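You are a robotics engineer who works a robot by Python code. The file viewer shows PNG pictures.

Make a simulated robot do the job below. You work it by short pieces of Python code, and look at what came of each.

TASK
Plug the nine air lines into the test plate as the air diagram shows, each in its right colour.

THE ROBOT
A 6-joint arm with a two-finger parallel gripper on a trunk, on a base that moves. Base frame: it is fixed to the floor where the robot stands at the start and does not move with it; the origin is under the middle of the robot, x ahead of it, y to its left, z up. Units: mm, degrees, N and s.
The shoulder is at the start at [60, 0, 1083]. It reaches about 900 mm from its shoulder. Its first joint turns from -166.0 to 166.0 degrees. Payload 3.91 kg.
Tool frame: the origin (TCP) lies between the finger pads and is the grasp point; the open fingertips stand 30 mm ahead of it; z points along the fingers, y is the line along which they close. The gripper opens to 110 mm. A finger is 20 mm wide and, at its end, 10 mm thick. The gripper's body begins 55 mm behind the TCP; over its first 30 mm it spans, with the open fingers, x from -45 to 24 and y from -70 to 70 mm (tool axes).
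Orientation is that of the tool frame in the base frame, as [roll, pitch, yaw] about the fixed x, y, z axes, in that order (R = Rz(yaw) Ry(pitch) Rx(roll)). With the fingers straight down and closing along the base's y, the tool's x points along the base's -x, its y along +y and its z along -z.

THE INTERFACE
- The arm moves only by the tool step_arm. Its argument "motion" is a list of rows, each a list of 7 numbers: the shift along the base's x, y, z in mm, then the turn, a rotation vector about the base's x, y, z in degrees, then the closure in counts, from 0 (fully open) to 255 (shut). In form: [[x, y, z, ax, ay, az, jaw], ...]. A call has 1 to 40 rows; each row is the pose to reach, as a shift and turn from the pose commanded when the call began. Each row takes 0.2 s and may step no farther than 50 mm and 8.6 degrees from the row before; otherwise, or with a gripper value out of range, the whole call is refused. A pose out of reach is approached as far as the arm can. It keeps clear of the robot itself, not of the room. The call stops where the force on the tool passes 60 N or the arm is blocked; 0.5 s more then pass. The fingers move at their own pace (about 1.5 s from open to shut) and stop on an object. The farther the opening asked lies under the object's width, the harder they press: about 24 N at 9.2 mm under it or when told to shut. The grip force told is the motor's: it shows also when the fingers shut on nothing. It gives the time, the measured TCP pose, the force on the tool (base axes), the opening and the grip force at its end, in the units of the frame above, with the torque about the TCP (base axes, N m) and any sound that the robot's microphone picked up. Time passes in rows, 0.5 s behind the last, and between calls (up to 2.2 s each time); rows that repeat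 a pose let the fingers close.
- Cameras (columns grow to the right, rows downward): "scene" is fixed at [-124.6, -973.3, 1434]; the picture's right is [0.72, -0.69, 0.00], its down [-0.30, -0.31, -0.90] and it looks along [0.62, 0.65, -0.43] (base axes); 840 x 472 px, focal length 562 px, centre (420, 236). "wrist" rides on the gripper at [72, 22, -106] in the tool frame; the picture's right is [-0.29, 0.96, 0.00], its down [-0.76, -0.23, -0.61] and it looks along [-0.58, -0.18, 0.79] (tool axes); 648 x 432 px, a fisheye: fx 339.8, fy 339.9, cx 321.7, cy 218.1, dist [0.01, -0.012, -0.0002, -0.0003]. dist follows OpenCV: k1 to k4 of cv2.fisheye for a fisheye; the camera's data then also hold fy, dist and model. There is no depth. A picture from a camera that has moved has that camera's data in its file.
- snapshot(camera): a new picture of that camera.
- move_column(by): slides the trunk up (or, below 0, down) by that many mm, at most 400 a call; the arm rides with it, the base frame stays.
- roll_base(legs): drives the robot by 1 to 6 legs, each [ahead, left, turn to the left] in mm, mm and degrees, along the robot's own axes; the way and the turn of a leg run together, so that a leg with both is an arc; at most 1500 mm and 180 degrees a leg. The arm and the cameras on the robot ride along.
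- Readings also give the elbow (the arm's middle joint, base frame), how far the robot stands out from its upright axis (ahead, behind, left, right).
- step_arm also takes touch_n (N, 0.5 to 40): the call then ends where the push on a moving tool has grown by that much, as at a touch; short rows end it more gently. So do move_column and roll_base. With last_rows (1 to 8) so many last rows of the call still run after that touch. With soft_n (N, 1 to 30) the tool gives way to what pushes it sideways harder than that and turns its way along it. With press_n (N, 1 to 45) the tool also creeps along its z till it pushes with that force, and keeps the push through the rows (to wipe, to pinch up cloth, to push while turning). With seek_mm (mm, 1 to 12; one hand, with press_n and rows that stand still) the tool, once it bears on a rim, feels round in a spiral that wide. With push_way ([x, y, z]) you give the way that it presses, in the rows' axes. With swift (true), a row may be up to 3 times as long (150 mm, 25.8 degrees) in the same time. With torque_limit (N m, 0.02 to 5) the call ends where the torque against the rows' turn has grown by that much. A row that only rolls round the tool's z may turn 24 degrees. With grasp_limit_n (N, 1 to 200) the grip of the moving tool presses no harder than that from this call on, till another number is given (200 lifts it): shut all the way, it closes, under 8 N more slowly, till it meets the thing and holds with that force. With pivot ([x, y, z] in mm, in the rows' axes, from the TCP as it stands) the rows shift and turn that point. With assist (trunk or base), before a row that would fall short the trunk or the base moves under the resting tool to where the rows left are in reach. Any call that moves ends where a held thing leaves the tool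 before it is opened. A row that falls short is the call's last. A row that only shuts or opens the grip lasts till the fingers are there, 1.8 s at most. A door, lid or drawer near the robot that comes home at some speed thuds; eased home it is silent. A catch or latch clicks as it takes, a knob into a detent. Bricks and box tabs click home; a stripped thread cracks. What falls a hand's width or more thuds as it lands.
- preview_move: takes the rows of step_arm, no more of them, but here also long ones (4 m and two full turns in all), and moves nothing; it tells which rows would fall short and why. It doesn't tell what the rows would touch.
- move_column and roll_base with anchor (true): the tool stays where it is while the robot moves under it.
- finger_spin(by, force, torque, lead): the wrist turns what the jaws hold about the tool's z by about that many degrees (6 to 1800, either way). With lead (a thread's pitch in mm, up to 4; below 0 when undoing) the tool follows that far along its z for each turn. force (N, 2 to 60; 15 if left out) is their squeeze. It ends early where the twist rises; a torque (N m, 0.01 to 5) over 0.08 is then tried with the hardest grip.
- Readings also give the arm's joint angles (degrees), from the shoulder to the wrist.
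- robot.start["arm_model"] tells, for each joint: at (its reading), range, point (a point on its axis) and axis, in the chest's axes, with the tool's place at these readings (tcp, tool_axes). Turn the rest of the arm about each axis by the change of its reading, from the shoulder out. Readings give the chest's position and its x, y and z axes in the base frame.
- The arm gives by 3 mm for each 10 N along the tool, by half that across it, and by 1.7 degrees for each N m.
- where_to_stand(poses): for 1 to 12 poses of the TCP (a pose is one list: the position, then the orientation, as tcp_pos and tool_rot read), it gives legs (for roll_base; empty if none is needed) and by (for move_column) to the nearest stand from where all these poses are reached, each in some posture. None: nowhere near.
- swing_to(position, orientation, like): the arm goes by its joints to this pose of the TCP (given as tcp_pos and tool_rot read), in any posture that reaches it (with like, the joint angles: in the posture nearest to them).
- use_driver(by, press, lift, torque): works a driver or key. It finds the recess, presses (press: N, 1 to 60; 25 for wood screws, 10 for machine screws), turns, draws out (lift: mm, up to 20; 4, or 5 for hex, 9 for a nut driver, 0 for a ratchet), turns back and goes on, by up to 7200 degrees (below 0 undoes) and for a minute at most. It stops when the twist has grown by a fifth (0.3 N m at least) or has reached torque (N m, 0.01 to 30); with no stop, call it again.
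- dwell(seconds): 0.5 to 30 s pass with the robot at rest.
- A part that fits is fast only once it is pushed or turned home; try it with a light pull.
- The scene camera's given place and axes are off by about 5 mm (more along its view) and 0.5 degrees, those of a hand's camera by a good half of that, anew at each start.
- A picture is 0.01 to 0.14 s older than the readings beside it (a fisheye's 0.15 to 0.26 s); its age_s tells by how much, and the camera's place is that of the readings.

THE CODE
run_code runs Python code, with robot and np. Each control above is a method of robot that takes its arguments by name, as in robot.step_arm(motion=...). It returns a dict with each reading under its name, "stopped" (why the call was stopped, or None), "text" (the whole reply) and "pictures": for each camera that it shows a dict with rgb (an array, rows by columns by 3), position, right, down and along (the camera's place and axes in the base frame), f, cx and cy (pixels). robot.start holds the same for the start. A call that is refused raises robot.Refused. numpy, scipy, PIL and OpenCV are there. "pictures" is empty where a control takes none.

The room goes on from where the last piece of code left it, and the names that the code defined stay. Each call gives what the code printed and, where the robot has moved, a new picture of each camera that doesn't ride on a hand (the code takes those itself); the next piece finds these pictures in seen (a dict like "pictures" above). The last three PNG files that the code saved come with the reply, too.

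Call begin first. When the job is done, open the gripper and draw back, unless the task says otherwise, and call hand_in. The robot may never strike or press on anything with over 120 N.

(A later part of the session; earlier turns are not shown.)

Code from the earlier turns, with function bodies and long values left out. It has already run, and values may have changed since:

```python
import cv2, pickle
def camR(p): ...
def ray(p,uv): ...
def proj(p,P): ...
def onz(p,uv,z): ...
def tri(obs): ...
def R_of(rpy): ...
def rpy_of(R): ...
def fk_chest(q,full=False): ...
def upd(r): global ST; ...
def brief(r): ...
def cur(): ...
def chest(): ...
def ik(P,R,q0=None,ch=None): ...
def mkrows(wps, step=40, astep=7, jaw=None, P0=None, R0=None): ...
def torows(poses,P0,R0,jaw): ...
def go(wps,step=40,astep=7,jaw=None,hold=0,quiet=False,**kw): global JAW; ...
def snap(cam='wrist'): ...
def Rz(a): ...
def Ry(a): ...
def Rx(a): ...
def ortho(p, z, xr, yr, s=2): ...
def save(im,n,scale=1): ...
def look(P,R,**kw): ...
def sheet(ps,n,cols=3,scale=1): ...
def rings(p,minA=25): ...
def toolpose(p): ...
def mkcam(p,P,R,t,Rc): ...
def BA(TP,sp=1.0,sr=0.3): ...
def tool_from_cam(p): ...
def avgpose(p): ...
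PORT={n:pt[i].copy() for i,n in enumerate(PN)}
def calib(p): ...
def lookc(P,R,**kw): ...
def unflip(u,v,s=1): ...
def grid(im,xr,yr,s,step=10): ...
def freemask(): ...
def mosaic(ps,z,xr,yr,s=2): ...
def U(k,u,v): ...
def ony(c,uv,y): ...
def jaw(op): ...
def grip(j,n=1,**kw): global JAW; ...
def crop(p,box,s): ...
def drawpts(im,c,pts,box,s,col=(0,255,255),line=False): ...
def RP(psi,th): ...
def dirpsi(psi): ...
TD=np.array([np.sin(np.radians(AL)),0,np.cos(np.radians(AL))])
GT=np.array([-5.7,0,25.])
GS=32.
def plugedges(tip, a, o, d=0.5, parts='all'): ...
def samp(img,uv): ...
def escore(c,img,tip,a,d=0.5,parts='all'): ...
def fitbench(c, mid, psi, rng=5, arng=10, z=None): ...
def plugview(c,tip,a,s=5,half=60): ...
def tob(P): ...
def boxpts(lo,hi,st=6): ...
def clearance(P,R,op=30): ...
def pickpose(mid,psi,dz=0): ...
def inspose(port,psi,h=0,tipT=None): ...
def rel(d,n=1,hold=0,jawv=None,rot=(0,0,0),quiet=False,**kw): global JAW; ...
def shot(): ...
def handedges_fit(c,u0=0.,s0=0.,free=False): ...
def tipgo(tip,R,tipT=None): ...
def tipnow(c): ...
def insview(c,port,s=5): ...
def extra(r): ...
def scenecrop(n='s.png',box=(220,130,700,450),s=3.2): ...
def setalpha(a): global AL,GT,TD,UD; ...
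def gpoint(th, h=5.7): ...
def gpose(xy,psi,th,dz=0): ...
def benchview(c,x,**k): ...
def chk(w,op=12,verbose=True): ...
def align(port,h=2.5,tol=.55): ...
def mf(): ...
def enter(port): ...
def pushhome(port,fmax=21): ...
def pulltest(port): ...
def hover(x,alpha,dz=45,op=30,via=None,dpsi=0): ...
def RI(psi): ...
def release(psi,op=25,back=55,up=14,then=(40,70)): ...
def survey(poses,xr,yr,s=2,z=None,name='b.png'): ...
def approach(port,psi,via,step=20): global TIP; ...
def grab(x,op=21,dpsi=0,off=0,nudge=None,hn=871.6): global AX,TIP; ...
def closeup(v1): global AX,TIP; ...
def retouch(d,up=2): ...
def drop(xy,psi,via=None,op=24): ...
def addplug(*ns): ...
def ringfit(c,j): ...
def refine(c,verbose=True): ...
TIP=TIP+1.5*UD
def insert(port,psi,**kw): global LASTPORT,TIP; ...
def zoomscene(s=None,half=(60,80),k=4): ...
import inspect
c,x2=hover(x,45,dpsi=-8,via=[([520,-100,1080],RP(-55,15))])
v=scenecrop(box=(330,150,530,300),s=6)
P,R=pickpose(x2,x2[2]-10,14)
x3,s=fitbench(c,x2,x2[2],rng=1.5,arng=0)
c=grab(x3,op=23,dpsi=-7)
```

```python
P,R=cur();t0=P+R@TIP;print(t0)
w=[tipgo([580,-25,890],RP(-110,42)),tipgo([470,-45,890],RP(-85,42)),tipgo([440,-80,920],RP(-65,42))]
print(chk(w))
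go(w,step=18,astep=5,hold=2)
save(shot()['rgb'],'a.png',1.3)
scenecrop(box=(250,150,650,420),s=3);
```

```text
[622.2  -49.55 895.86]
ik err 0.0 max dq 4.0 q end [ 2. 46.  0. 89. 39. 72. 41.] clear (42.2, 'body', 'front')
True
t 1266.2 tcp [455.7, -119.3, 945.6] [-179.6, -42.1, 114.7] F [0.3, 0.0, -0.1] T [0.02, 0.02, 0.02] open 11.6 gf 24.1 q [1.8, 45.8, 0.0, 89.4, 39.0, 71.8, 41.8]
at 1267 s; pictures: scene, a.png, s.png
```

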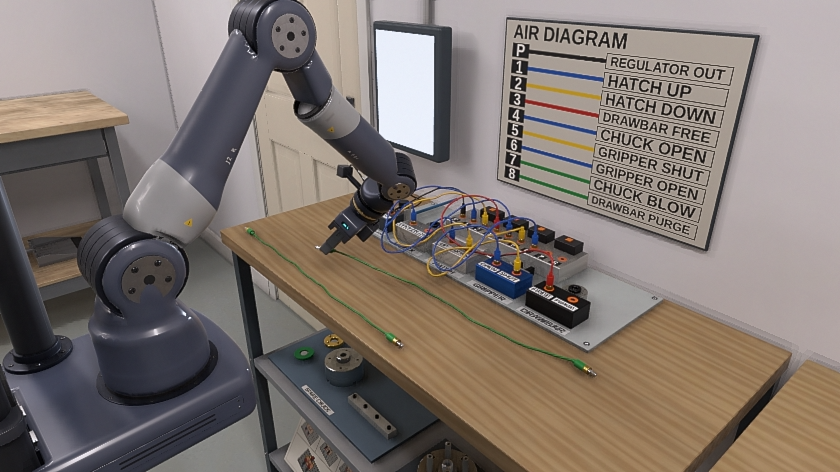

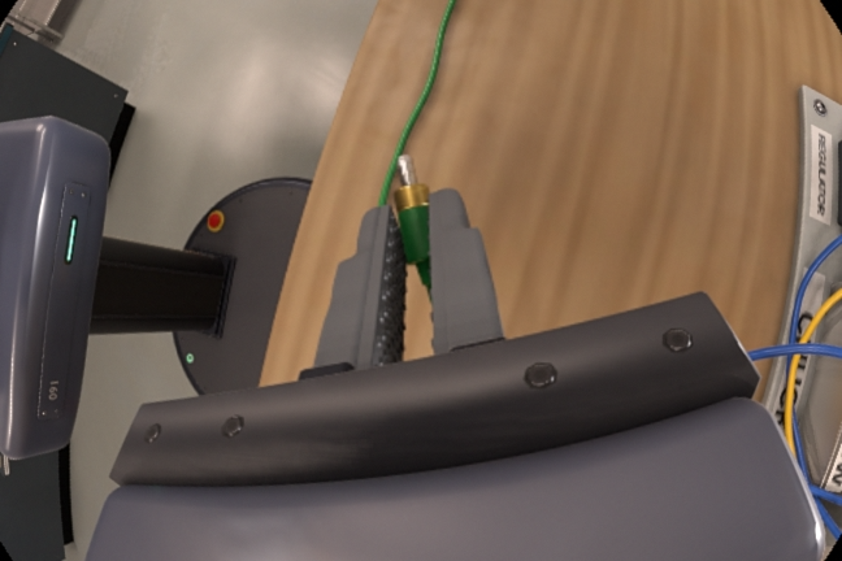

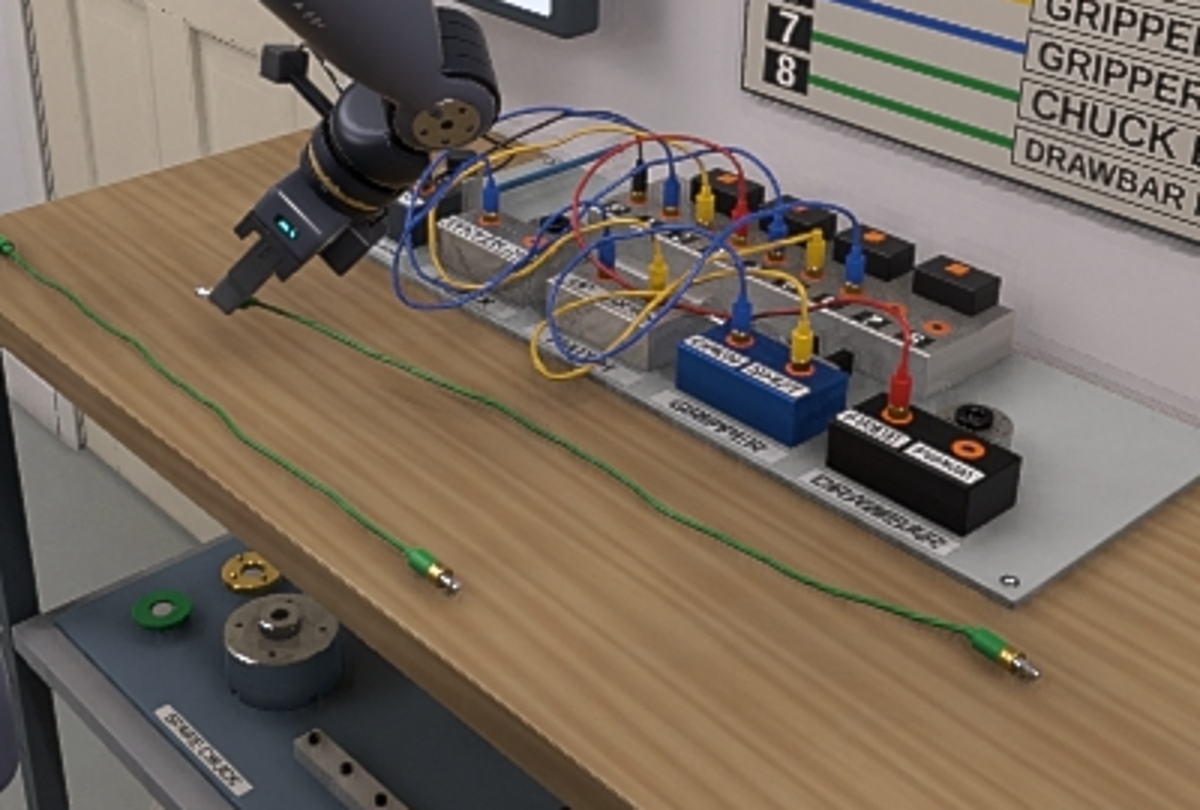

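```python
for psi in (-30,-20,-10,0,10,20,25,30,35,40):
    P,R=tipgo(PORT['C_BLOW']-[0,0,13],RI(psi));q,e=ik(P,R)
    print(psi,clearance(P,R,23),q.round(0),round(e,1),'cam',(P+R@np.array([72,22,-106])).round(0))
```

```text
-30 [(9.1, 'fing', 'plugC_OPEN'), (13.1, 'fing', 'tubeC_OPEN'), (21.0, 'fing', 'front')] [-19.  54.   0.  78. -73.  36. 107.] 0.0 cam [570. -59. 953.]
-20 [(13.3, 'fing', 'plugC_OPEN'), (16.9, 'fing', 'tubeC_OPEN'), (21.0, 'fing', 'front')] [-16.  52.   0.  83. -83.  27. 109.] 0.0 cam [556. -81. 953.]
-10 [(15.9, 'fing', 'plugC_OPEN'), (19.5, 'fing', 'tubeC_OPEN'), (21.0, 'fing', 'front')] [-13.  50.   0.  86. -97.  17. 113.] 0.0 cam [ 546. -106.  953.]
0 [(19.3, 'fing', 'plugC_OPEN'), (21.0, 'fing', 'front'), (23.3, 'fing', 'tubeC_OPEN')] [ -10.   49.    0.   88. -126.    9.  133.] 0.0 cam [ 539. -131.  953.]
10 [(21.0, 'fing', 'front'), (23.9, 'fing', 'plugC_OPEN'), (28.1, 'fing', 'tubeC_OPEN')] [ -6.  49.   0.  89. -27.  -7.  25.] 0.0 cam [ 538. -158.  953.]
20 [(21.0, 'fing', 'front'), (26.2, 'body', 'tubeH_UP'), (29.1, 'fing', 'plugC_OPEN')] [  -2.   50.    0.   87.  106.   14. -118.] 0.0 cam [ 541. -184.  953.]
25 [(21.0, 'fing', 'front'), (21.4, 'body', 'tubeH_UP'), (30.2, 'fing', 'plugH_UP')] [  -0.   50.    0.   86.   95.   18. -113.] 0.0 cam [ 544. -197.  953.]
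30 [(17.1, 'body', 'tubeH_UP'), (21.0, 'fing', 'front'), (26.6, 'fing', 'plugH_UP')] [   1.   51.    0.   85.   88.   23. -110.] 0.0 cam [ 549. -209.  953.]
35 [(12.9, 'body', 'tubeH_UP'), (21.0, 'fing', 'front'), (23.0, 'fing', 'plugH_UP')] [   3.   52.    0.   83.   82.   27. -108.] 0.0 cam [ 554. -221.  953.]
40 [(9.4, 'body', 'tubeH_UP'), (18.5, 'body', 'tubeH_DOWN'), (19.3, 'fing', 'plugH_UP')] [   4.   53.    0.   80.   77.   32. -107.] 0.0 cam [ 561. -233.  953.]
at 1267 s; pictures: none, as the robot has not moved
```

```python
via=[tipgo([440,-160,1000],RP(-45,20)),tipgo([470,-200,1040],RP(0,-10)),tipgo([540,-200,1050],RP(30,-25)),tipgo([640,-175,1040],RI(30)),tipgo(PORT['C_BLOW']+[0,0,95],RI(30))]
print(chk(via))
go(via,step=20,astep=5,hold=2)
save(shot()['rgb'],'a.png',1.3)
scenecrop(box=(250,110,650,420),s=3);
```

```text
ik err 0.0 max dq 13.0 q end [  1.  39.   0.  82.  58.  27. -77.] clear (79.0, 'fing', 'tubeH_UP')
True
t 1273.8 tcp [669.4, -165.9, 1043.6] [179.7, 47.9, -149.9] F [-0.6, -0.3, -0.3] T [0.0, 0.01, -0.03] open 11.6 gf 24.1 q [1.7, 39.2, 0.0, 82.4, 58.3, 27.3, -77.6]
at 1274 s; pictures: scene, a.png, s.png
```

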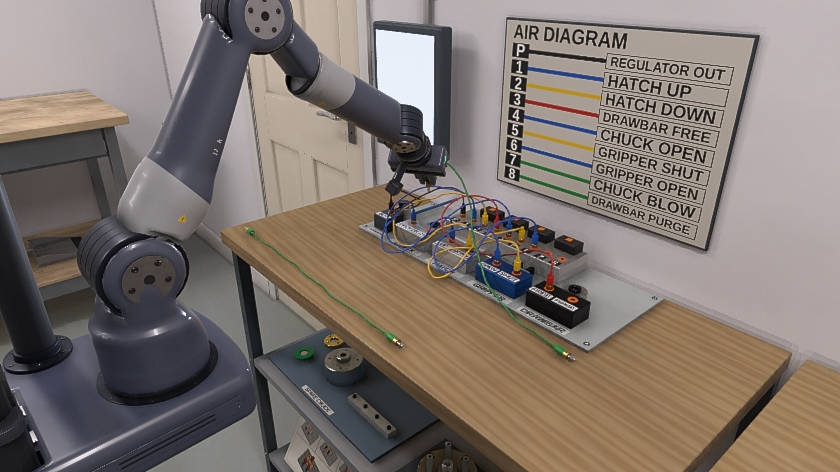

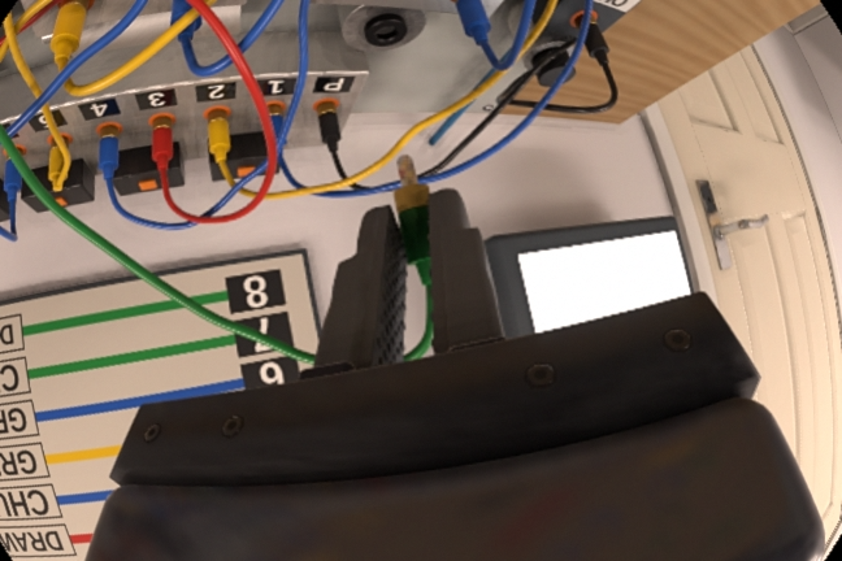

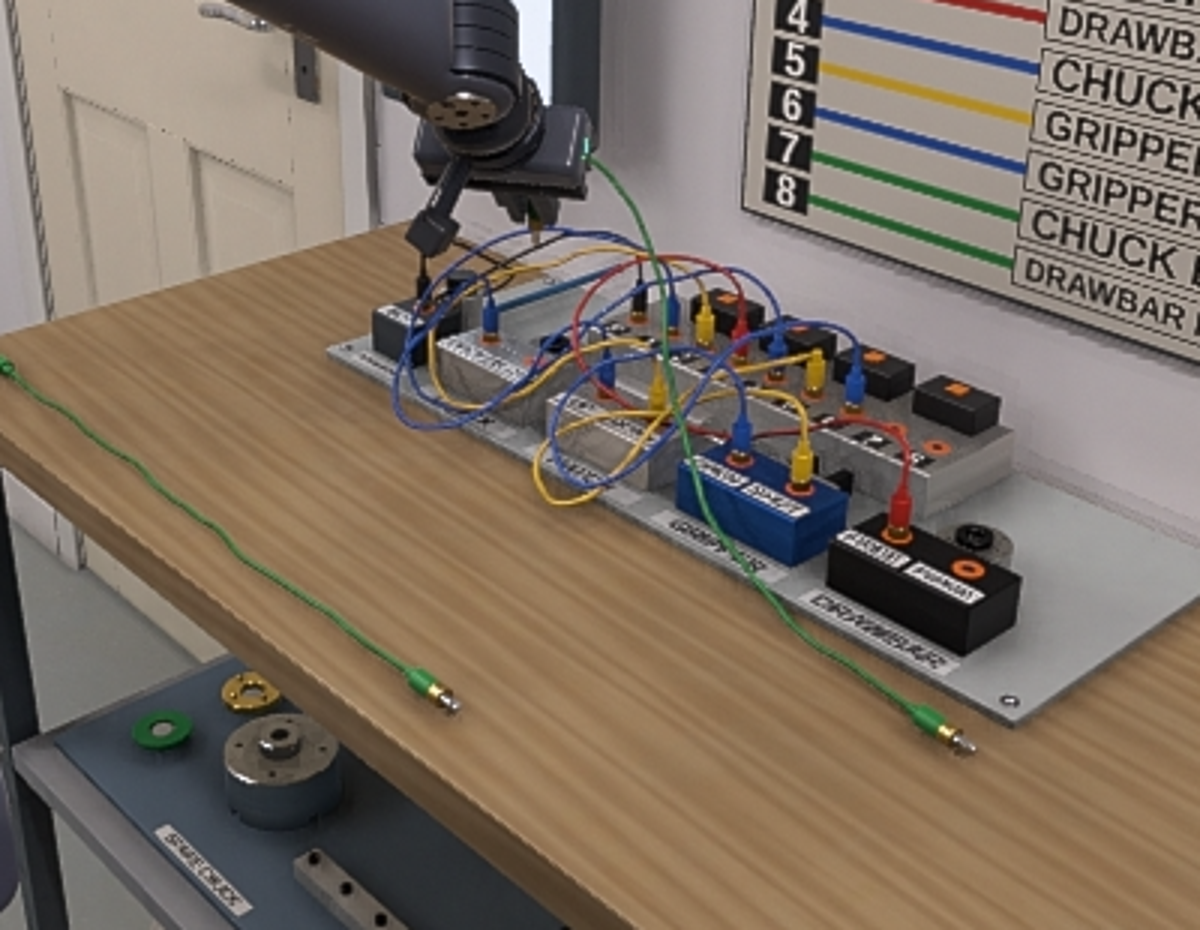

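```python
c=approach('C_BLOW',30,[tipgo(PORT['C_BLOW']+[0,4,55],RI(30))],step=12)
save(np.hstack([cv2.resize(c['rgb'],(900,600)),cv2.resize(insview(c,'C_BLOW',3),(600,600))]),'a.png')
scenecrop(box=(250,110,650,420),s=3);
```

```text
ik err 0.0 max dq 7.0 q end [   1.   48.    0.   85.   80.   23. -101.] clear (35.1, 'body', 'tubeH_UP')
rings ['C_BLOW'] dpose [-0.1  -0.82 -1.13 -0.01  0.   -0.  ] res 0.04
over C_BLOW [ 1.33 -1.26 11.07] hand [-0.52  0.66  0.    0.   -0.16] 8.452068895056302 F [-0.12  0.11 -0.26]
at 1277 s; pictures: scene, a.png, s.png
```

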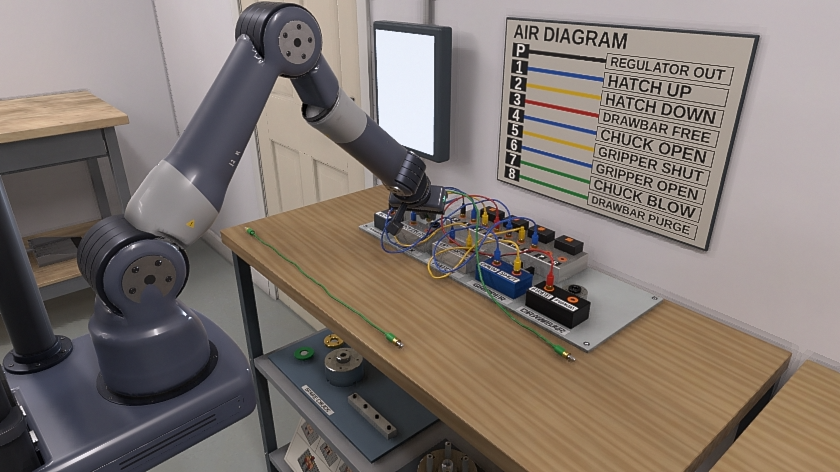

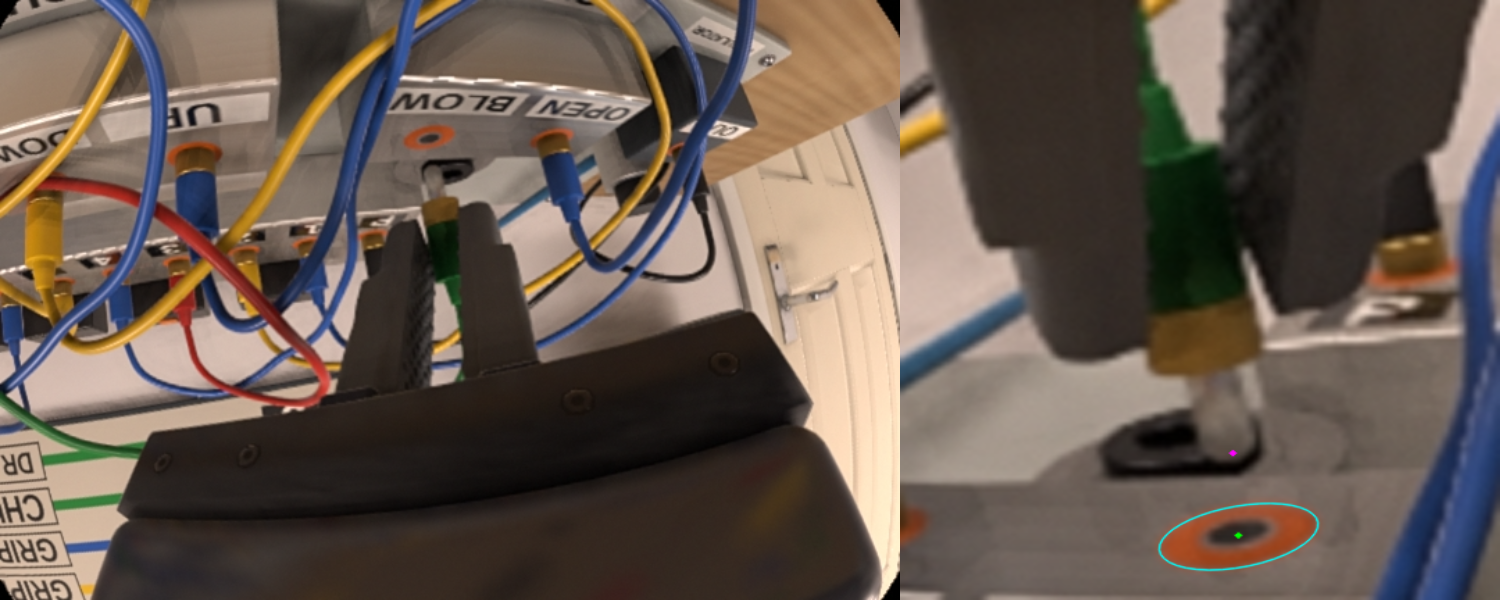

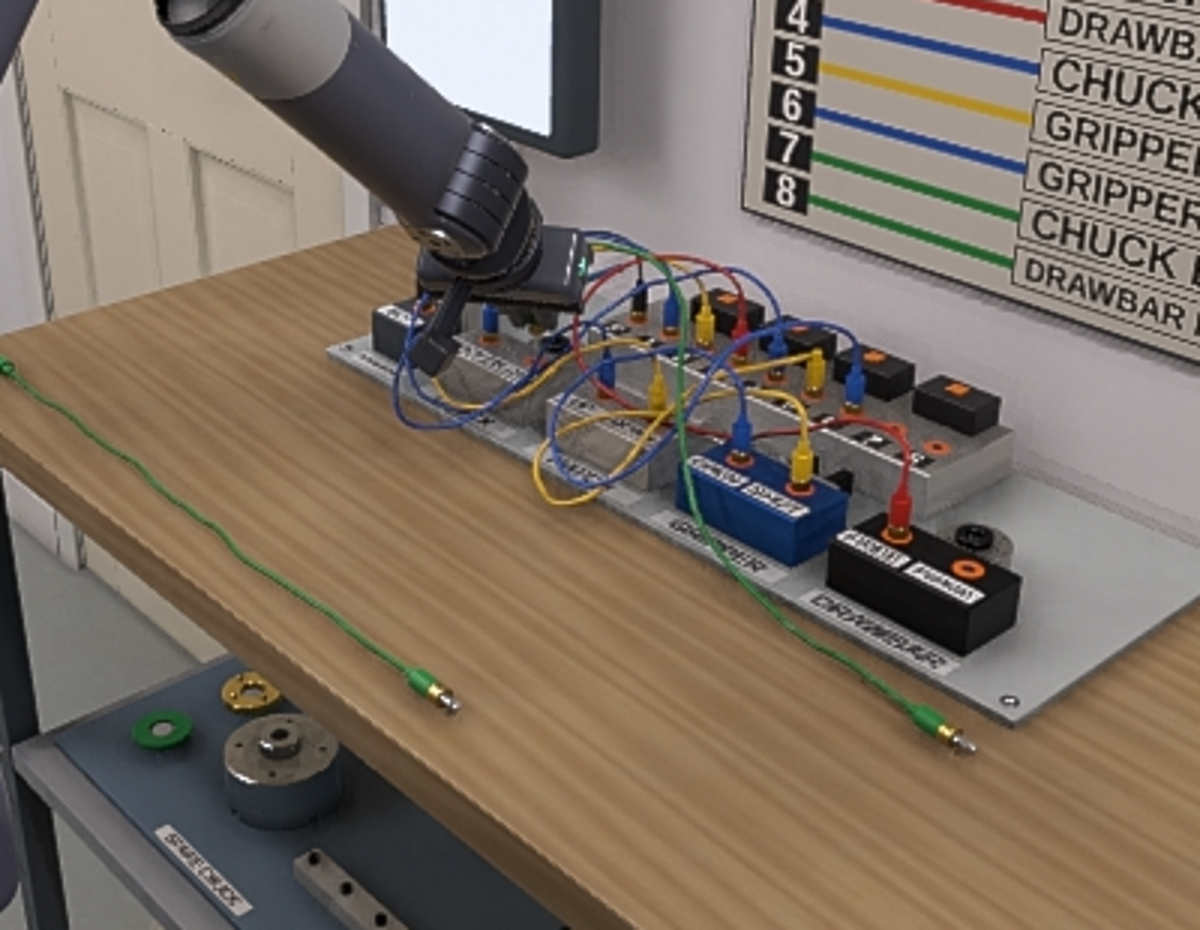

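```python
TIP[1]=0.75
insert('C_BLOW',30,op=23,back=45,up=22,then=(28,85))
scenecrop(box=(250,110,650,420),s=3);
```

```text
aligned [0.1  0.14 2.33] F [-1.0, 0.5, -0.5]
t 1284.0 tcp [669.4, -164.6, 943.8] [-179.1, 48.0, -149.8] F [1.3, -1.5, -2.6] T [-0.06, 0.0, -0.05] open 11.6 gf 24.2 q [1.1, 49.8, 0.0, 85.3, 87.8, 21.8, -109.4] STOP stopped in row 14: the force on the tool changed by as much as was asked; the commanded pose now lies on the row's line, as far along as the tool got
entered [-0.52 -0.15 -5.39] [ 1.63 -1.06 -3.53]
   [  0.35   0.25 -12.74] [ 0.56 -2.17  9.77] ['heard: snap']
pushed [  0.09   0.14 -12.33] [-0.91 -1.36 13.52] snap
pull [ -0.29  -0.08 -12.79] [ 4.43 -2.78 -5.21]
t 1297.4 tcp [666.5, -164.3, 935.7] [-179.2, 48.0, -149.8] F [0.0, 0.3, -0.6] T [0.02, 0.02, 0.0] open 22.9 gf 0.2 q [1.0, 50.8, 0.0, 85.3, 89.8, 21.9, -111.6]
at 1304 s; pictures: scene, a.png, s.png
```

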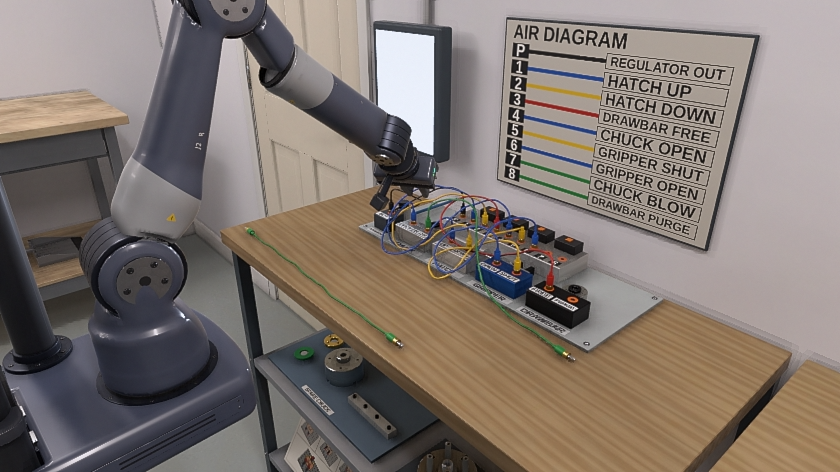

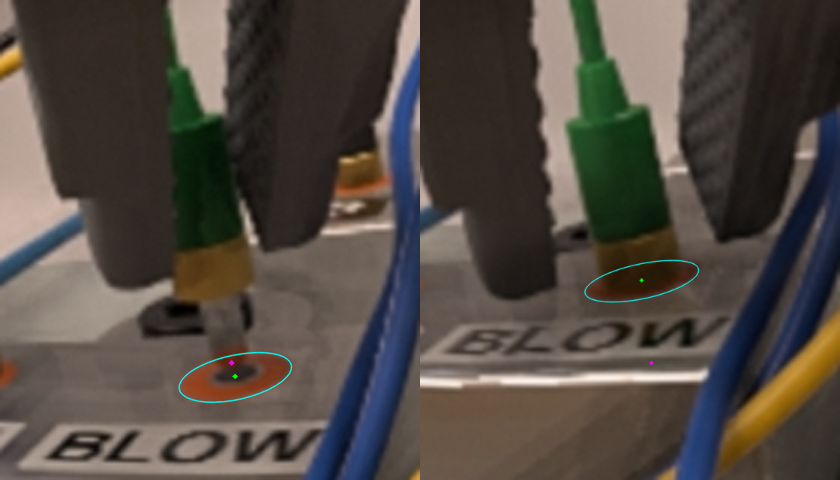

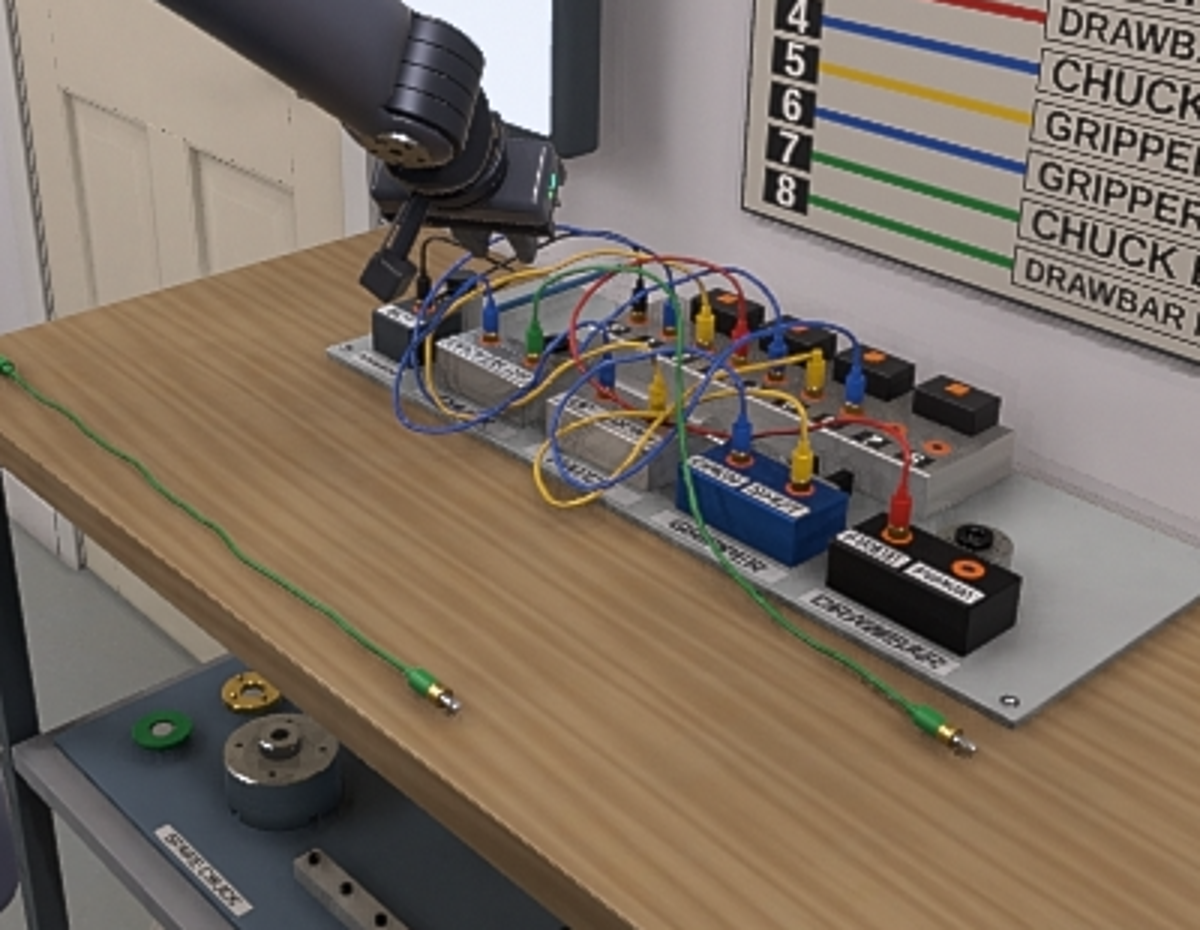

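```python
w=[([560,-240,1120],RP(30,-20)),([480,-300,1110],RP(30,0))];print(chk(w));go(w,step=30,astep=6,hold=1)
upd(robot.roll_base(legs=[[0,-200,0]]));r=upd(robot.dwell(seconds=.5));print(r['text'][:600])
A=survey([([520,-540,1030],RP(30,0)),([620,-470,1100],RP(25,-15))],(380,880),(-720,-220),s=2)
save(A[0]['rgb'],'a.png',1.5)
```

```text
ik err 0.0 max dq 19.0 q end [ 10.  22.   0.  83.  -0.  75. -39.] clear (112.4, 'fing', 'tubeH_UP')
True
t 1306.7 tcp [478.4, -299.3, 1111.1] [179.8, -0.2, -150.1] F [0.0, 0.4, -0.4] T [-0.01, 0.0, 0.0] open 22.9 gf 0.0 q [9.5, 21.9, 0.0, 82.9, 0.0, 75.4, -39.2]  
time: 1309.1
tcp_pos: [479.6, -495.8, 1110.6]
tool_rot: [179.8, -0.2, -150.1]
contact_force: [-0.3, -1.2, 0.6]
mean force: [-0.28, -0.34, 0.39]
ft_torque: [0.01, -0.02, 0.02]
opening: 22.9
grasp_force: 0.0
joint angles: [9.5, 21.9, 0.0, 82.9, 0.1, 75.4, -39.2]
elbow: [169.8, -444.0, 1430.5]
trunk travel left (down, up): [-523.0, 67.0]
robot x, y, heading: [-1.1, -425.4, 0.1]
stands out: [528.0, 296.0, 296.0, 296.0]
chest position: [0.7, -429.1, 1083.6]
chest axes: [[1.0, 0.0032, -0.0006], [-0.0032, 1.0, -0.0003], [0.0006, 0.0003, 1.0]]
at 1313 s; pictures: scene, b.png, a.png
```

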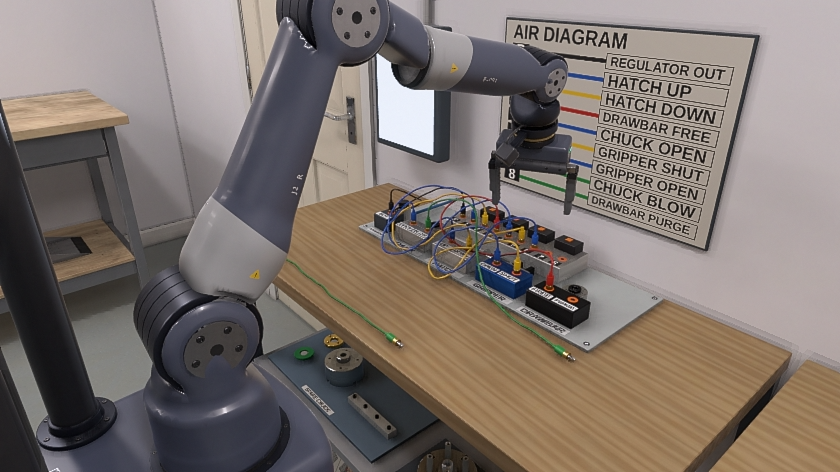

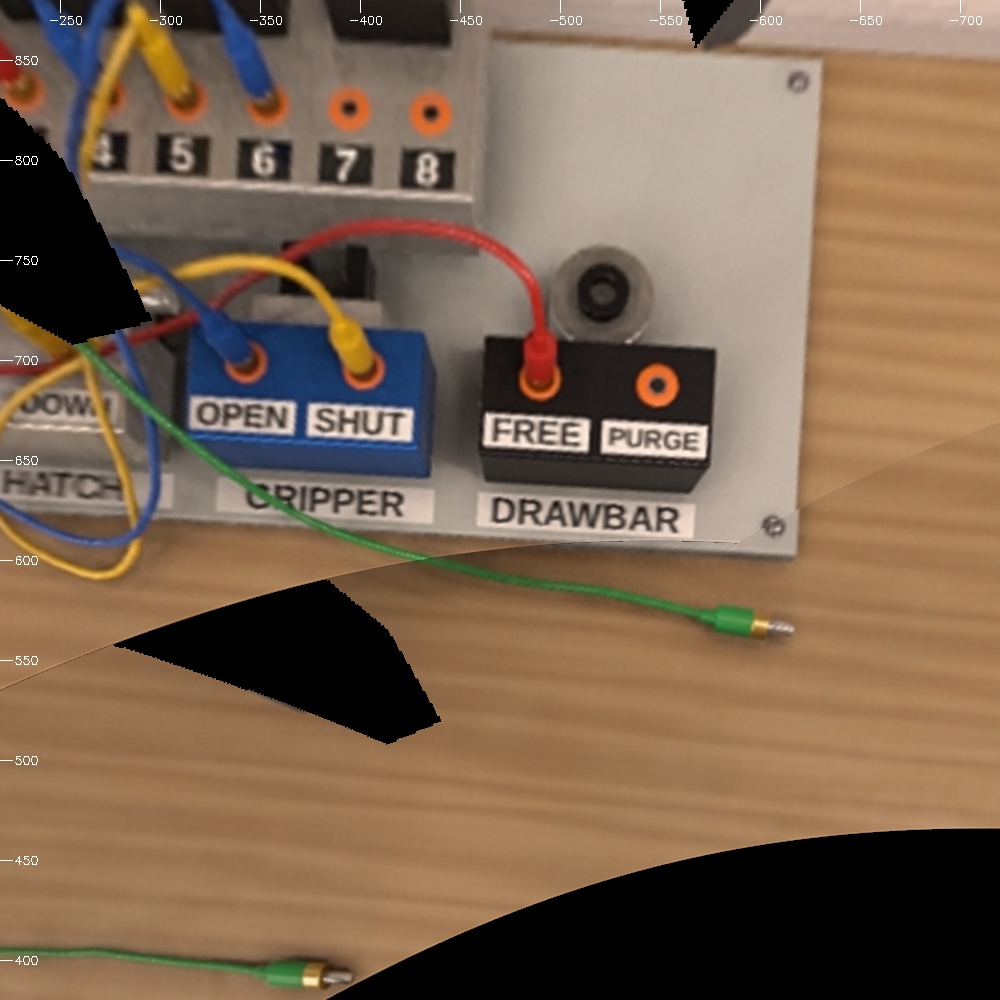

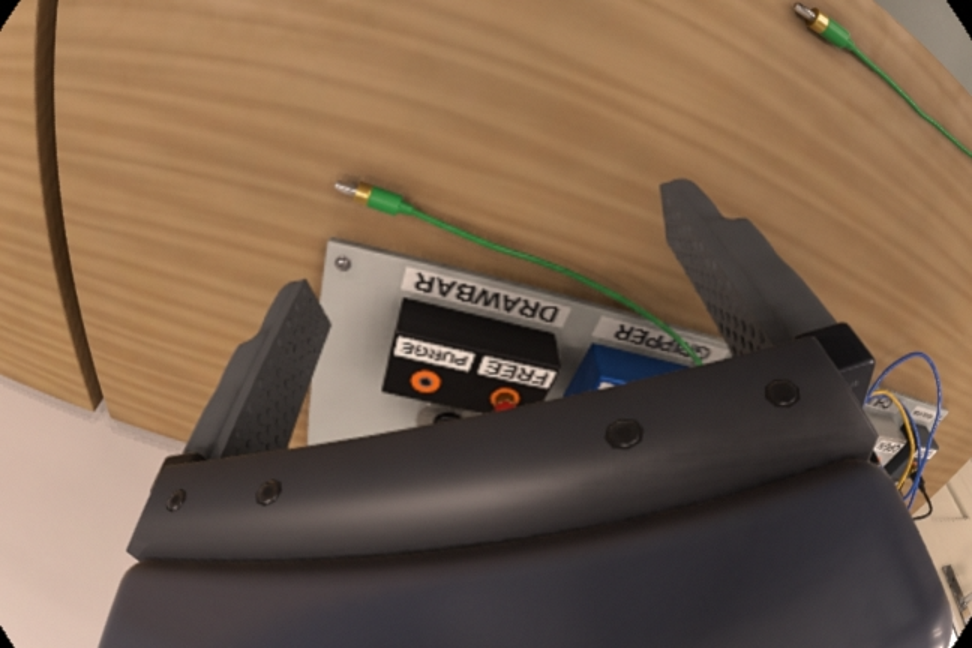

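```python
x,s=fitbench(A[0],(569,-587),82);print(x,s);save(benchview(A[0],x),'a.png')
for al in (40,45):
    setalpha(al)
    for dp in (0,8,14):
        P,R=pickpose(x,x[2]+dp,0);q,e=ik(P,R);print(al,dp,clearance(P,R,21),q.round(0),round(e,1))
    tp=GT+[0,.8,0]+GS*TD
    for port in ('7','8'):
      for psi in (20,30,40,50,60,65,70,80):
        P,R=tipgo(PORT[port]-[0,0,13],RI(psi),tp);q,e=ik(P,R)
        print('   ',port,psi,clearance(P,R,23),q.round(0),round(e,1),'cam',(P+R@np.array([72,22,-106])).round(0))
```

```text
[ 569.74 -586.59   79.96] 5.304338073245262
40 0 [(-14.7, 'body', 'front'), (2.3, 'upper', 'front'), (5.3, 'body', 'plugD_FREE')] [ -1.  64.   0.  69. -53.  71. -49.] 0.0
40 8 [(-7.2, 'body', 'front'), (4.1, 'upper', 'front'), (17.6, 'fing', 'bench')] [ -2.  61.   0.  75. -58.  65. -50.] 0.0
40 14 [(1.1, 'body', 'front'), (15.9, 'upper', 'front'), (17.6, 'fing', 'bench')] [ -2.  60.   0.  79. -62.  60. -49.] 0.0
    7 20 [(9.7, 'upper', 'tubeG_SHUT'), (12.8, 'cam', 'tubeG_SHUT'), (15.6, 'fing', 'plug6')] [  3.  61.   0.  57.  33.  27. -48.] 0.0 cam [ 646. -436.  973.]
    7 30 [(10.1, 'upper', 'tubeG_SHUT'), (10.3, 'cam', 'tubeD_FREE'), (11.6, 'cam', 'plugD_FREE')] [  5.  63.   0.  53.  40.  35. -62.] 0.0 cam [ 654. -460.  973.]
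    7 40 [(-1.9, 'cam', 'tubeD_FREE'), (5.4, 'cam', 'plugD_FREE'), (8.6, 'body', 'tubeG_SHUT')] [  7.  66.   0.  48.  42.  45. -72.] 0.0 cam [ 665. -483.  973.]
    7 50 [(-2.5, 'cam', 'tubeD_FREE'), (7.9, 'cam', 'plugD_FREE'), (9.6, 'body', 'tubeG_SHUT')] [  9.  70.   0.  40.  42.  55. -79.] 0.0 cam [ 680. -503.  973.]
    7 60 [(11.3, 'cam', 'tubeD_FREE'), (13.3, 'fing', 'valves'), (19.0, 'cam', 'plugD_FREE')] [ 10.  75.   0.  30.  41.  66. -84.] 0.0 cam [ 699. -521.  973.]
    7 65 [(10.9, 'fing', 'valves'), (18.2, 'upper', 'tubeD_FREE'), (22.9, 'cam', 'tubeD_FREE')] [ 10.  78.   0.  23.  41.  72. -85.] 0.0 cam [ 709. -528.  973.]
    7 70 [(8.5, 'fing', 'valves'), (23.5, 'upper', 'tubeD_FREE'), (24.2, 'fing', 'manifold')] [ 10.  82.   0.  14.  40.  79. -87.] 0.0 cam [ 720. -535.  973.]
    7 80 [(3.2, 'fing', 'valves'), (22.3, 'body', 'board'), (24.2, 'fing', 'manifold')] [ 10.  88.   0.   2.  40.  88. -90.] 10.5 cam [ 743. -545.  973.]
    8 20 [(3.9, 'cam', 'tubeD_FREE'), (12.0, 'body', 'tubeG_SHUT'), (14.6, 'upper', 'tubeG_SHUT')] [  7.  62.   0.  57.  36.  29. -53.] 0.0 cam [ 644. -472.  973.]
    8 30 [(1.8, 'cam', 'tubeD_FREE'), (8.7, 'body', 'tubeG_SHUT'), (13.6, 'upper', 'tubeD_FREE')] [  9.  64.   0.  53.  41.  38. -66.] 0.0 cam [ 651. -496.  973.]
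    8 40 [(4.9, 'cam', 'tubeD_FREE'), (10.8, 'upper', 'tubeD_FREE'), (20.6, 'body', 'tubeG_SHUT')] [ 11.  67.   0.  47.  42.  47. -74.] 0.0 cam [ 663. -519.  973.]
    8 50 [(9.7, 'upper', 'tubeD_FREE'), (16.7, 'cam', 'tubeD_FREE'), (23.6, 'fing', 'valves')] [ 12.  71.   0.  38.  42.  58. -81.] 0.0 cam [ 678. -539.  973.]
    8 60 [(16.6, 'body', 'tubeD_FREE'), (17.7, 'upper', 'tubeD_FREE'), (19.7, 'fing', 'valves')] [ 13.  76.   0.  27.  41.  69. -85.] 0.0 cam [ 697. -557.  973.]
    8 65 [(17.4, 'body', 'tubeD_FREE'), (17.9, 'fing', 'valves'), (24.2, 'fing', 'manifold')] [ 13.  79.   0.  20.  41.  75. -87.] 0.0 cam [ 707. -564.  973.]
    8 70 [(16.4, 'fing', 'valves'), (21.4, 'body', 'tubeD_FREE'), (24.2, 'fing', 'manifold')] [ 13.  84.   0.  10.  40.  82. -87.] 0.0 cam [ 718. -571.  973.]
    8 80 [(12.7, 'fing', 'valves'), (22.4, 'body', 'board'), (24.3, 'fing', 'manifold')] [ 13.  88.   0.   2.  40.  89. -92.] 14.1 cam [ 741. -581.  973.]
45 0 [(-7.1, 'body', 'front'), (5.7, 'body', 'plugD_FREE'), (8.7, 'body', 'tubeD_FREE')] [ -0.  62.   0.  70. -49.  68. -52.] 0.0
45 8 [(-7.1, 'body', 'front'), (12.4, 'upper', 'front'), (19.2, 'fing', 'bench')] [ -0.  59.   0.  76. -54.  61. -53.] 0.0
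45 14 [(1.9, 'body', 'front'), (19.2, 'fing', 'bench'), (19.4, 'upper', 'front')] [ -0.  58.   0.  80. -58.  57. -54.] 0.0
    7 20 [(1.6, 'upper', 'tubeG_SHUT'), (14.4, 'body', 'tubeG_SHUT'), (15.3, 'cam', 'tubeG_SHUT')] [  4.  61.   0.  61.  48.  22. -63.] 0.0 cam [ 643. -437.  961.]
    7 30 [(6.7, 'cam', 'plugD_FREE'), (6.9, 'upper', 'tubeG_SHUT'), (8.9, 'body', 'tubeG_SHUT')] [  6.  63.   0.  57.  52.  32. -74.] 0.0 cam [ 650. -462.  961.]
    7 40 [(-1.1, 'cam', 'tubeD_FREE'), (-1.0, 'cam', 'plugD_FREE'), (2.5, 'body', 'tubeG_SHUT')] [  8.  66.   0.  51.  51.  42. -81.] 0.0 cam [ 662. -485.  961.]
    7 50 [(-1.9, 'cam', 'tubeD_FREE'), (0.4, 'cam', 'plugD_FREE'), (8.7, 'body', 'tubeG_SHUT')] [ 10.  70.   0.  43.  50.  53. -86.] 0.0 cam [ 678. -506.  961.]
    7 60 [(9.3, 'upper', 'tubeD_FREE'), (11.3, 'cam', 'tubeD_FREE'), (12.4, 'cam', 'plugD_FREE')] [ 11.  75.   0.  32.  48.  65. -89.] 0.0 cam [ 697. -524.  961.]
    7 65 [(10.6, 'fing', 'valves'), (12.4, 'upper', 'tubeD_FREE'), (22.5, 'fing', 'manifold')] [ 11.  78.   0.  25.  47.  71. -90.] 0.0 cam [ 707. -532.  961.]
    7 70 [(8.3, 'fing', 'valves'), (20.2, 'upper', 'tubeD_FREE'), (22.5, 'fing', 'manifold')] [ 11.  82.   0.  16.  46.  78. -90.] 0.0 cam [ 719. -538.  961.]
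    7 80 [(3.0, 'fing', 'valves'), (22.5, 'fing', 'manifold'), (23.2, 'body', 'board')] [ 12.  89.   0.   2.  45.  88. -92.] 10.6 cam [ 743. -549.  961.]
    8 20 [(3.0, 'cam', 'tubeD_FREE'), (4.1, 'body', 'tubeG_SHUT'), (7.1, 'upper', 'tubeD_FREE')] [  7.  61.   0.  61.  50.  25. -68.] 0.0 cam [ 640. -473.  961.]
    8 30 [(0.5, 'cam', 'tubeD_FREE'), (5.6, 'upper', 'tubeD_FREE'), (7.1, 'body', 'tubeG_SHUT')] [ 10.  63.   0.  56.  52.  35. -77.] 0.0 cam [ 648. -498.  961.]
    8 40 [(1.1, 'upper', 'tubeD_FREE'), (3.8, 'cam', 'tubeD_FREE'), (13.8, 'cam', 'plugD_FREE')] [ 12.  66.   0.  50.  51.  45. -83.] 0.0 cam [ 660. -521.  961.]
    8 50 [(0.4, 'upper', 'tubeD_FREE'), (15.7, 'body', 'tubeD_FREE'), (18.8, 'cam', 'tubeD_FREE')] [ 13.  71.   0.  41.  49.  56. -87.] 0.0 cam [ 676. -542.  961.]
    8 60 [(9.8, 'body', 'tubeD_FREE'), (15.4, 'upper', 'tubeD_FREE'), (20.5, 'fing', 'valves')] [ 14.  76.   0.  29.  47.  68. -90.] 0.0 cam [ 695. -560.  961.]
    8 65 [(13.6, 'body', 'tubeD_FREE'), (18.6, 'fing', 'valves'), (22.5, 'fing', 'manifold')] [ 14.  80.   0.  22.  46.  74. -91.] 0.0 cam [ 705. -568.  961.]
    8 70 [(16.9, 'fing', 'valves'), (19.2, 'body', 'tubeD_FREE'), (22.5, 'fing', 'manifold')] [ 14.  85.   0.  11.  45.  82. -90.] 0.0 cam [ 716. -574.  961.]
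    8 80 [(12.8, 'fing', 'valves'), (22.5, 'fing', 'manifold'), (23.3, 'body', 'board')] [ 14.  89.   0.   2.  45.  89. -94.] 14.7 cam [ 741. -585.  961.]
at 1313 s; pictures: a.png
```

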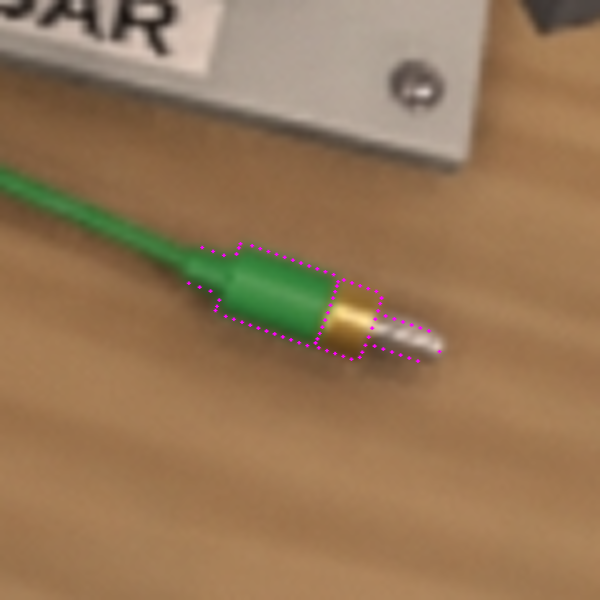

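```python
for al in (55,60,65,70):
    setalpha(al)
    for dp in (0,6,10):
        P,R=pickpose(x,x[2]+dp,0);q,e=ik(P,R);print(al,dp,clearance(P,R,23),q.round(0),round(e,1))
```

```text
55 0 [(7.1, 'body', 'front'), (8.4, 'body', 'plugD_FREE'), (12.6, 'body', 'tubeD_FREE')] [  3.  58.   0.  72. -40.  62. -60.] 0.0
55 6 [(7.1, 'body', 'front'), (16.7, 'body', 'plugD_FREE'), (19.7, 'body', 'tubeD_FREE')] [  3.  57.   0.  75. -43.  57. -62.] 0.0
55 10 [(7.1, 'body', 'front'), (21.3, 'fing', 'plate'), (22.0, 'fing', 'bench')] [  3.  56.   0.  77. -45.  54. -63.] 0.0
60 0 [(13.4, 'body', 'plugD_FREE'), (13.6, 'body', 'front'), (17.1, 'body', 'tubeD_FREE')] [  5.  57.   0.  72. -36.  59. -64.] 0.0
60 6 [(13.6, 'body', 'front'), (17.3, 'body', 'plugD_FREE'), (20.5, 'body', 'tubeD_FREE')] [  5.  56.   0.  75. -38.  55. -67.] 0.0
60 10 [(13.6, 'body', 'front'), (22.3, 'fing', 'plate'), (23.2, 'body', 'plugD_FREE')] [  5.  55.   0.  77. -39.  52. -69.] 0.0
65 0 [(19.7, 'body', 'front'), (21.3, 'upper', 'tubeD_FREE'), (21.4, 'body', 'plugD_FREE')] [  7.  56.   0.  73. -30.  57. -69.] 0.0
65 6 [(19.7, 'body', 'front'), (20.9, 'body', 'plugD_FREE'), (22.6, 'fing', 'plate')] [  7.  55.   0.  75. -32.  53. -73.] 0.0
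65 10 [(19.7, 'body', 'front'), (23.2, 'fing', 'plate'), (24.2, 'fing', 'bench')] [  7.  54.   0.  77. -33.  51. -75.] 0.0
70 0 [(22.7, 'fing', 'plate'), (25.0, 'fing', 'bench'), (25.4, 'body', 'front')] [  9.  55.   0.  73. -25.  55. -74.] 0.0
70 6 [(23.3, 'fing', 'plate'), (25.0, 'fing', 'bench'), (25.4, 'body', 'front')] [  9.  54.   0.  75. -26.  52. -78.] 0.0
70 10 [(23.9, 'fing', 'plate'), (25.0, 'fing', 'bench'), (25.4, 'body', 'front')] [  9.  54.   0.  76. -26.  50. -82.] 0.0
at 1313 s; pictures: none, as the robot has not moved
```

```python
c,x2=hover(x,65,dpsi=5,via=[([550,-540,1080],RP(60,10))])
save(np.hstack([cv2.resize(c['rgb'],(900,600)),benchview(c,x2)]),'a.png')
```

```text
ik err 0.0 max dq 4.0 q end [  7.  50.   0.  74. -30.  58. -75.] clear (31.0, 'body', 'tubeD_FREE')
hover fit [ 570.07 -586.11   79.8 ] 5.8223947659155275
at 1317 s; pictures: scene, a.png
```

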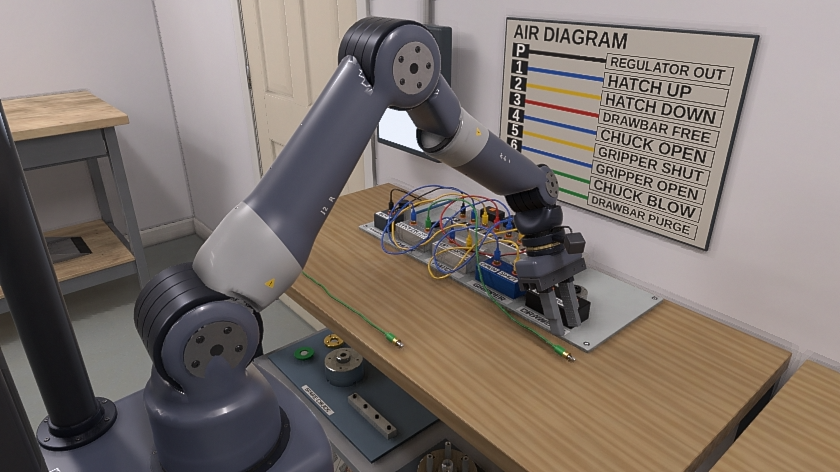

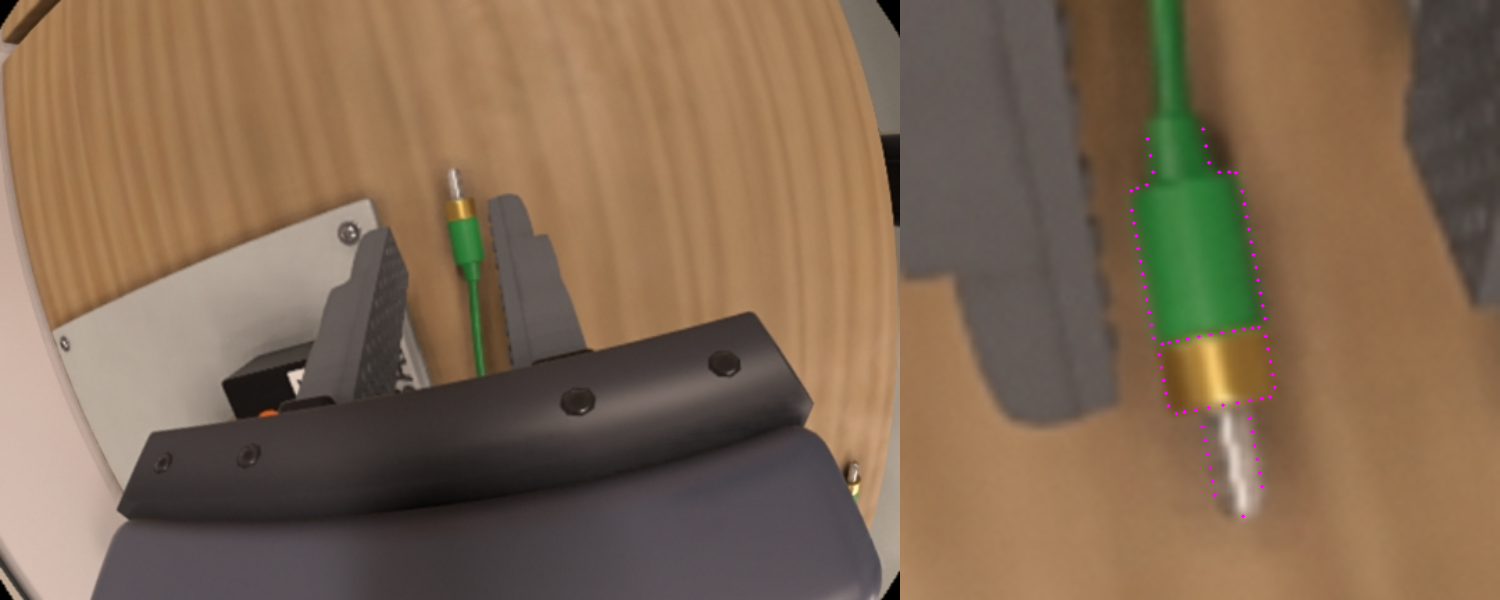

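```python
setalpha(40)
for xy,ps in (((490,-553),75),((485,-550),70)):
    print(clearance(*pickpose(xy,ps,0),23))
setalpha(65)
c=grab(x2,op=22,dpsi=4)
drop((487,-551),74)
c=refine(shot(),False);x,s=fitbench(c,(487,-551),72);print(x,s)
save(np.hstack([cv2.resize(c['rgb'],(900,600)),benchview(c,x)]),'b.png')
```

```text
[(17.6, 'fing', 'bench'), (29.3, 'body', 'bench'), (42.3, 'body', 'plate')]
[(17.6, 'fing', 'bench'), (29.3, 'body', 'bench'), (41.7, 'body', 'plate')]
clear [(19.7, 'body', 'front'), (19.7, 'body', 'plugD_FREE'), (21.4, 'body', 'tubeD_FREE')]
touch at [ 569.54 -584.57  865.81] [ 0.03 -0.11  0.19] True
t 1324.9 tcp [570.8, -576.4, 892.1] [-179.9, -25.5, -95.7] F [-0.6, 0.2, 0.8] T [-0.03, -0.03, 0.0] open 11.6 gf 23.9 q [6.7, 55.0, 0.0, 74.6, -31.9, 54.3, -71.0]  
in hand [0.69 0.71 0.   0.   0.41] 6.432764254891402 open 11.6
ik err 0.0 max dq 5.0 q end [  4.  47.   0.  90. -31.  53. -56.] clear (32.2, 'fing', 'bench')
down at [ 487.16 -550.34  866.06] True
t 1334.1 tcp [491.3, -542.5, 892.3] [179.8, -24.7, -106.3] F [0.5, 0.7, 0.5] T [-0.02, 0.0, -0.05] open 24.0 gf 0.0 q [4.1, 48.1, 0.0, 89.5, -31.0, 52.6, -56.3]  
[ 486.74 -553.54   73.44] 6.211839930066751
at 1336 s; pictures: scene, a.png, b.png
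```

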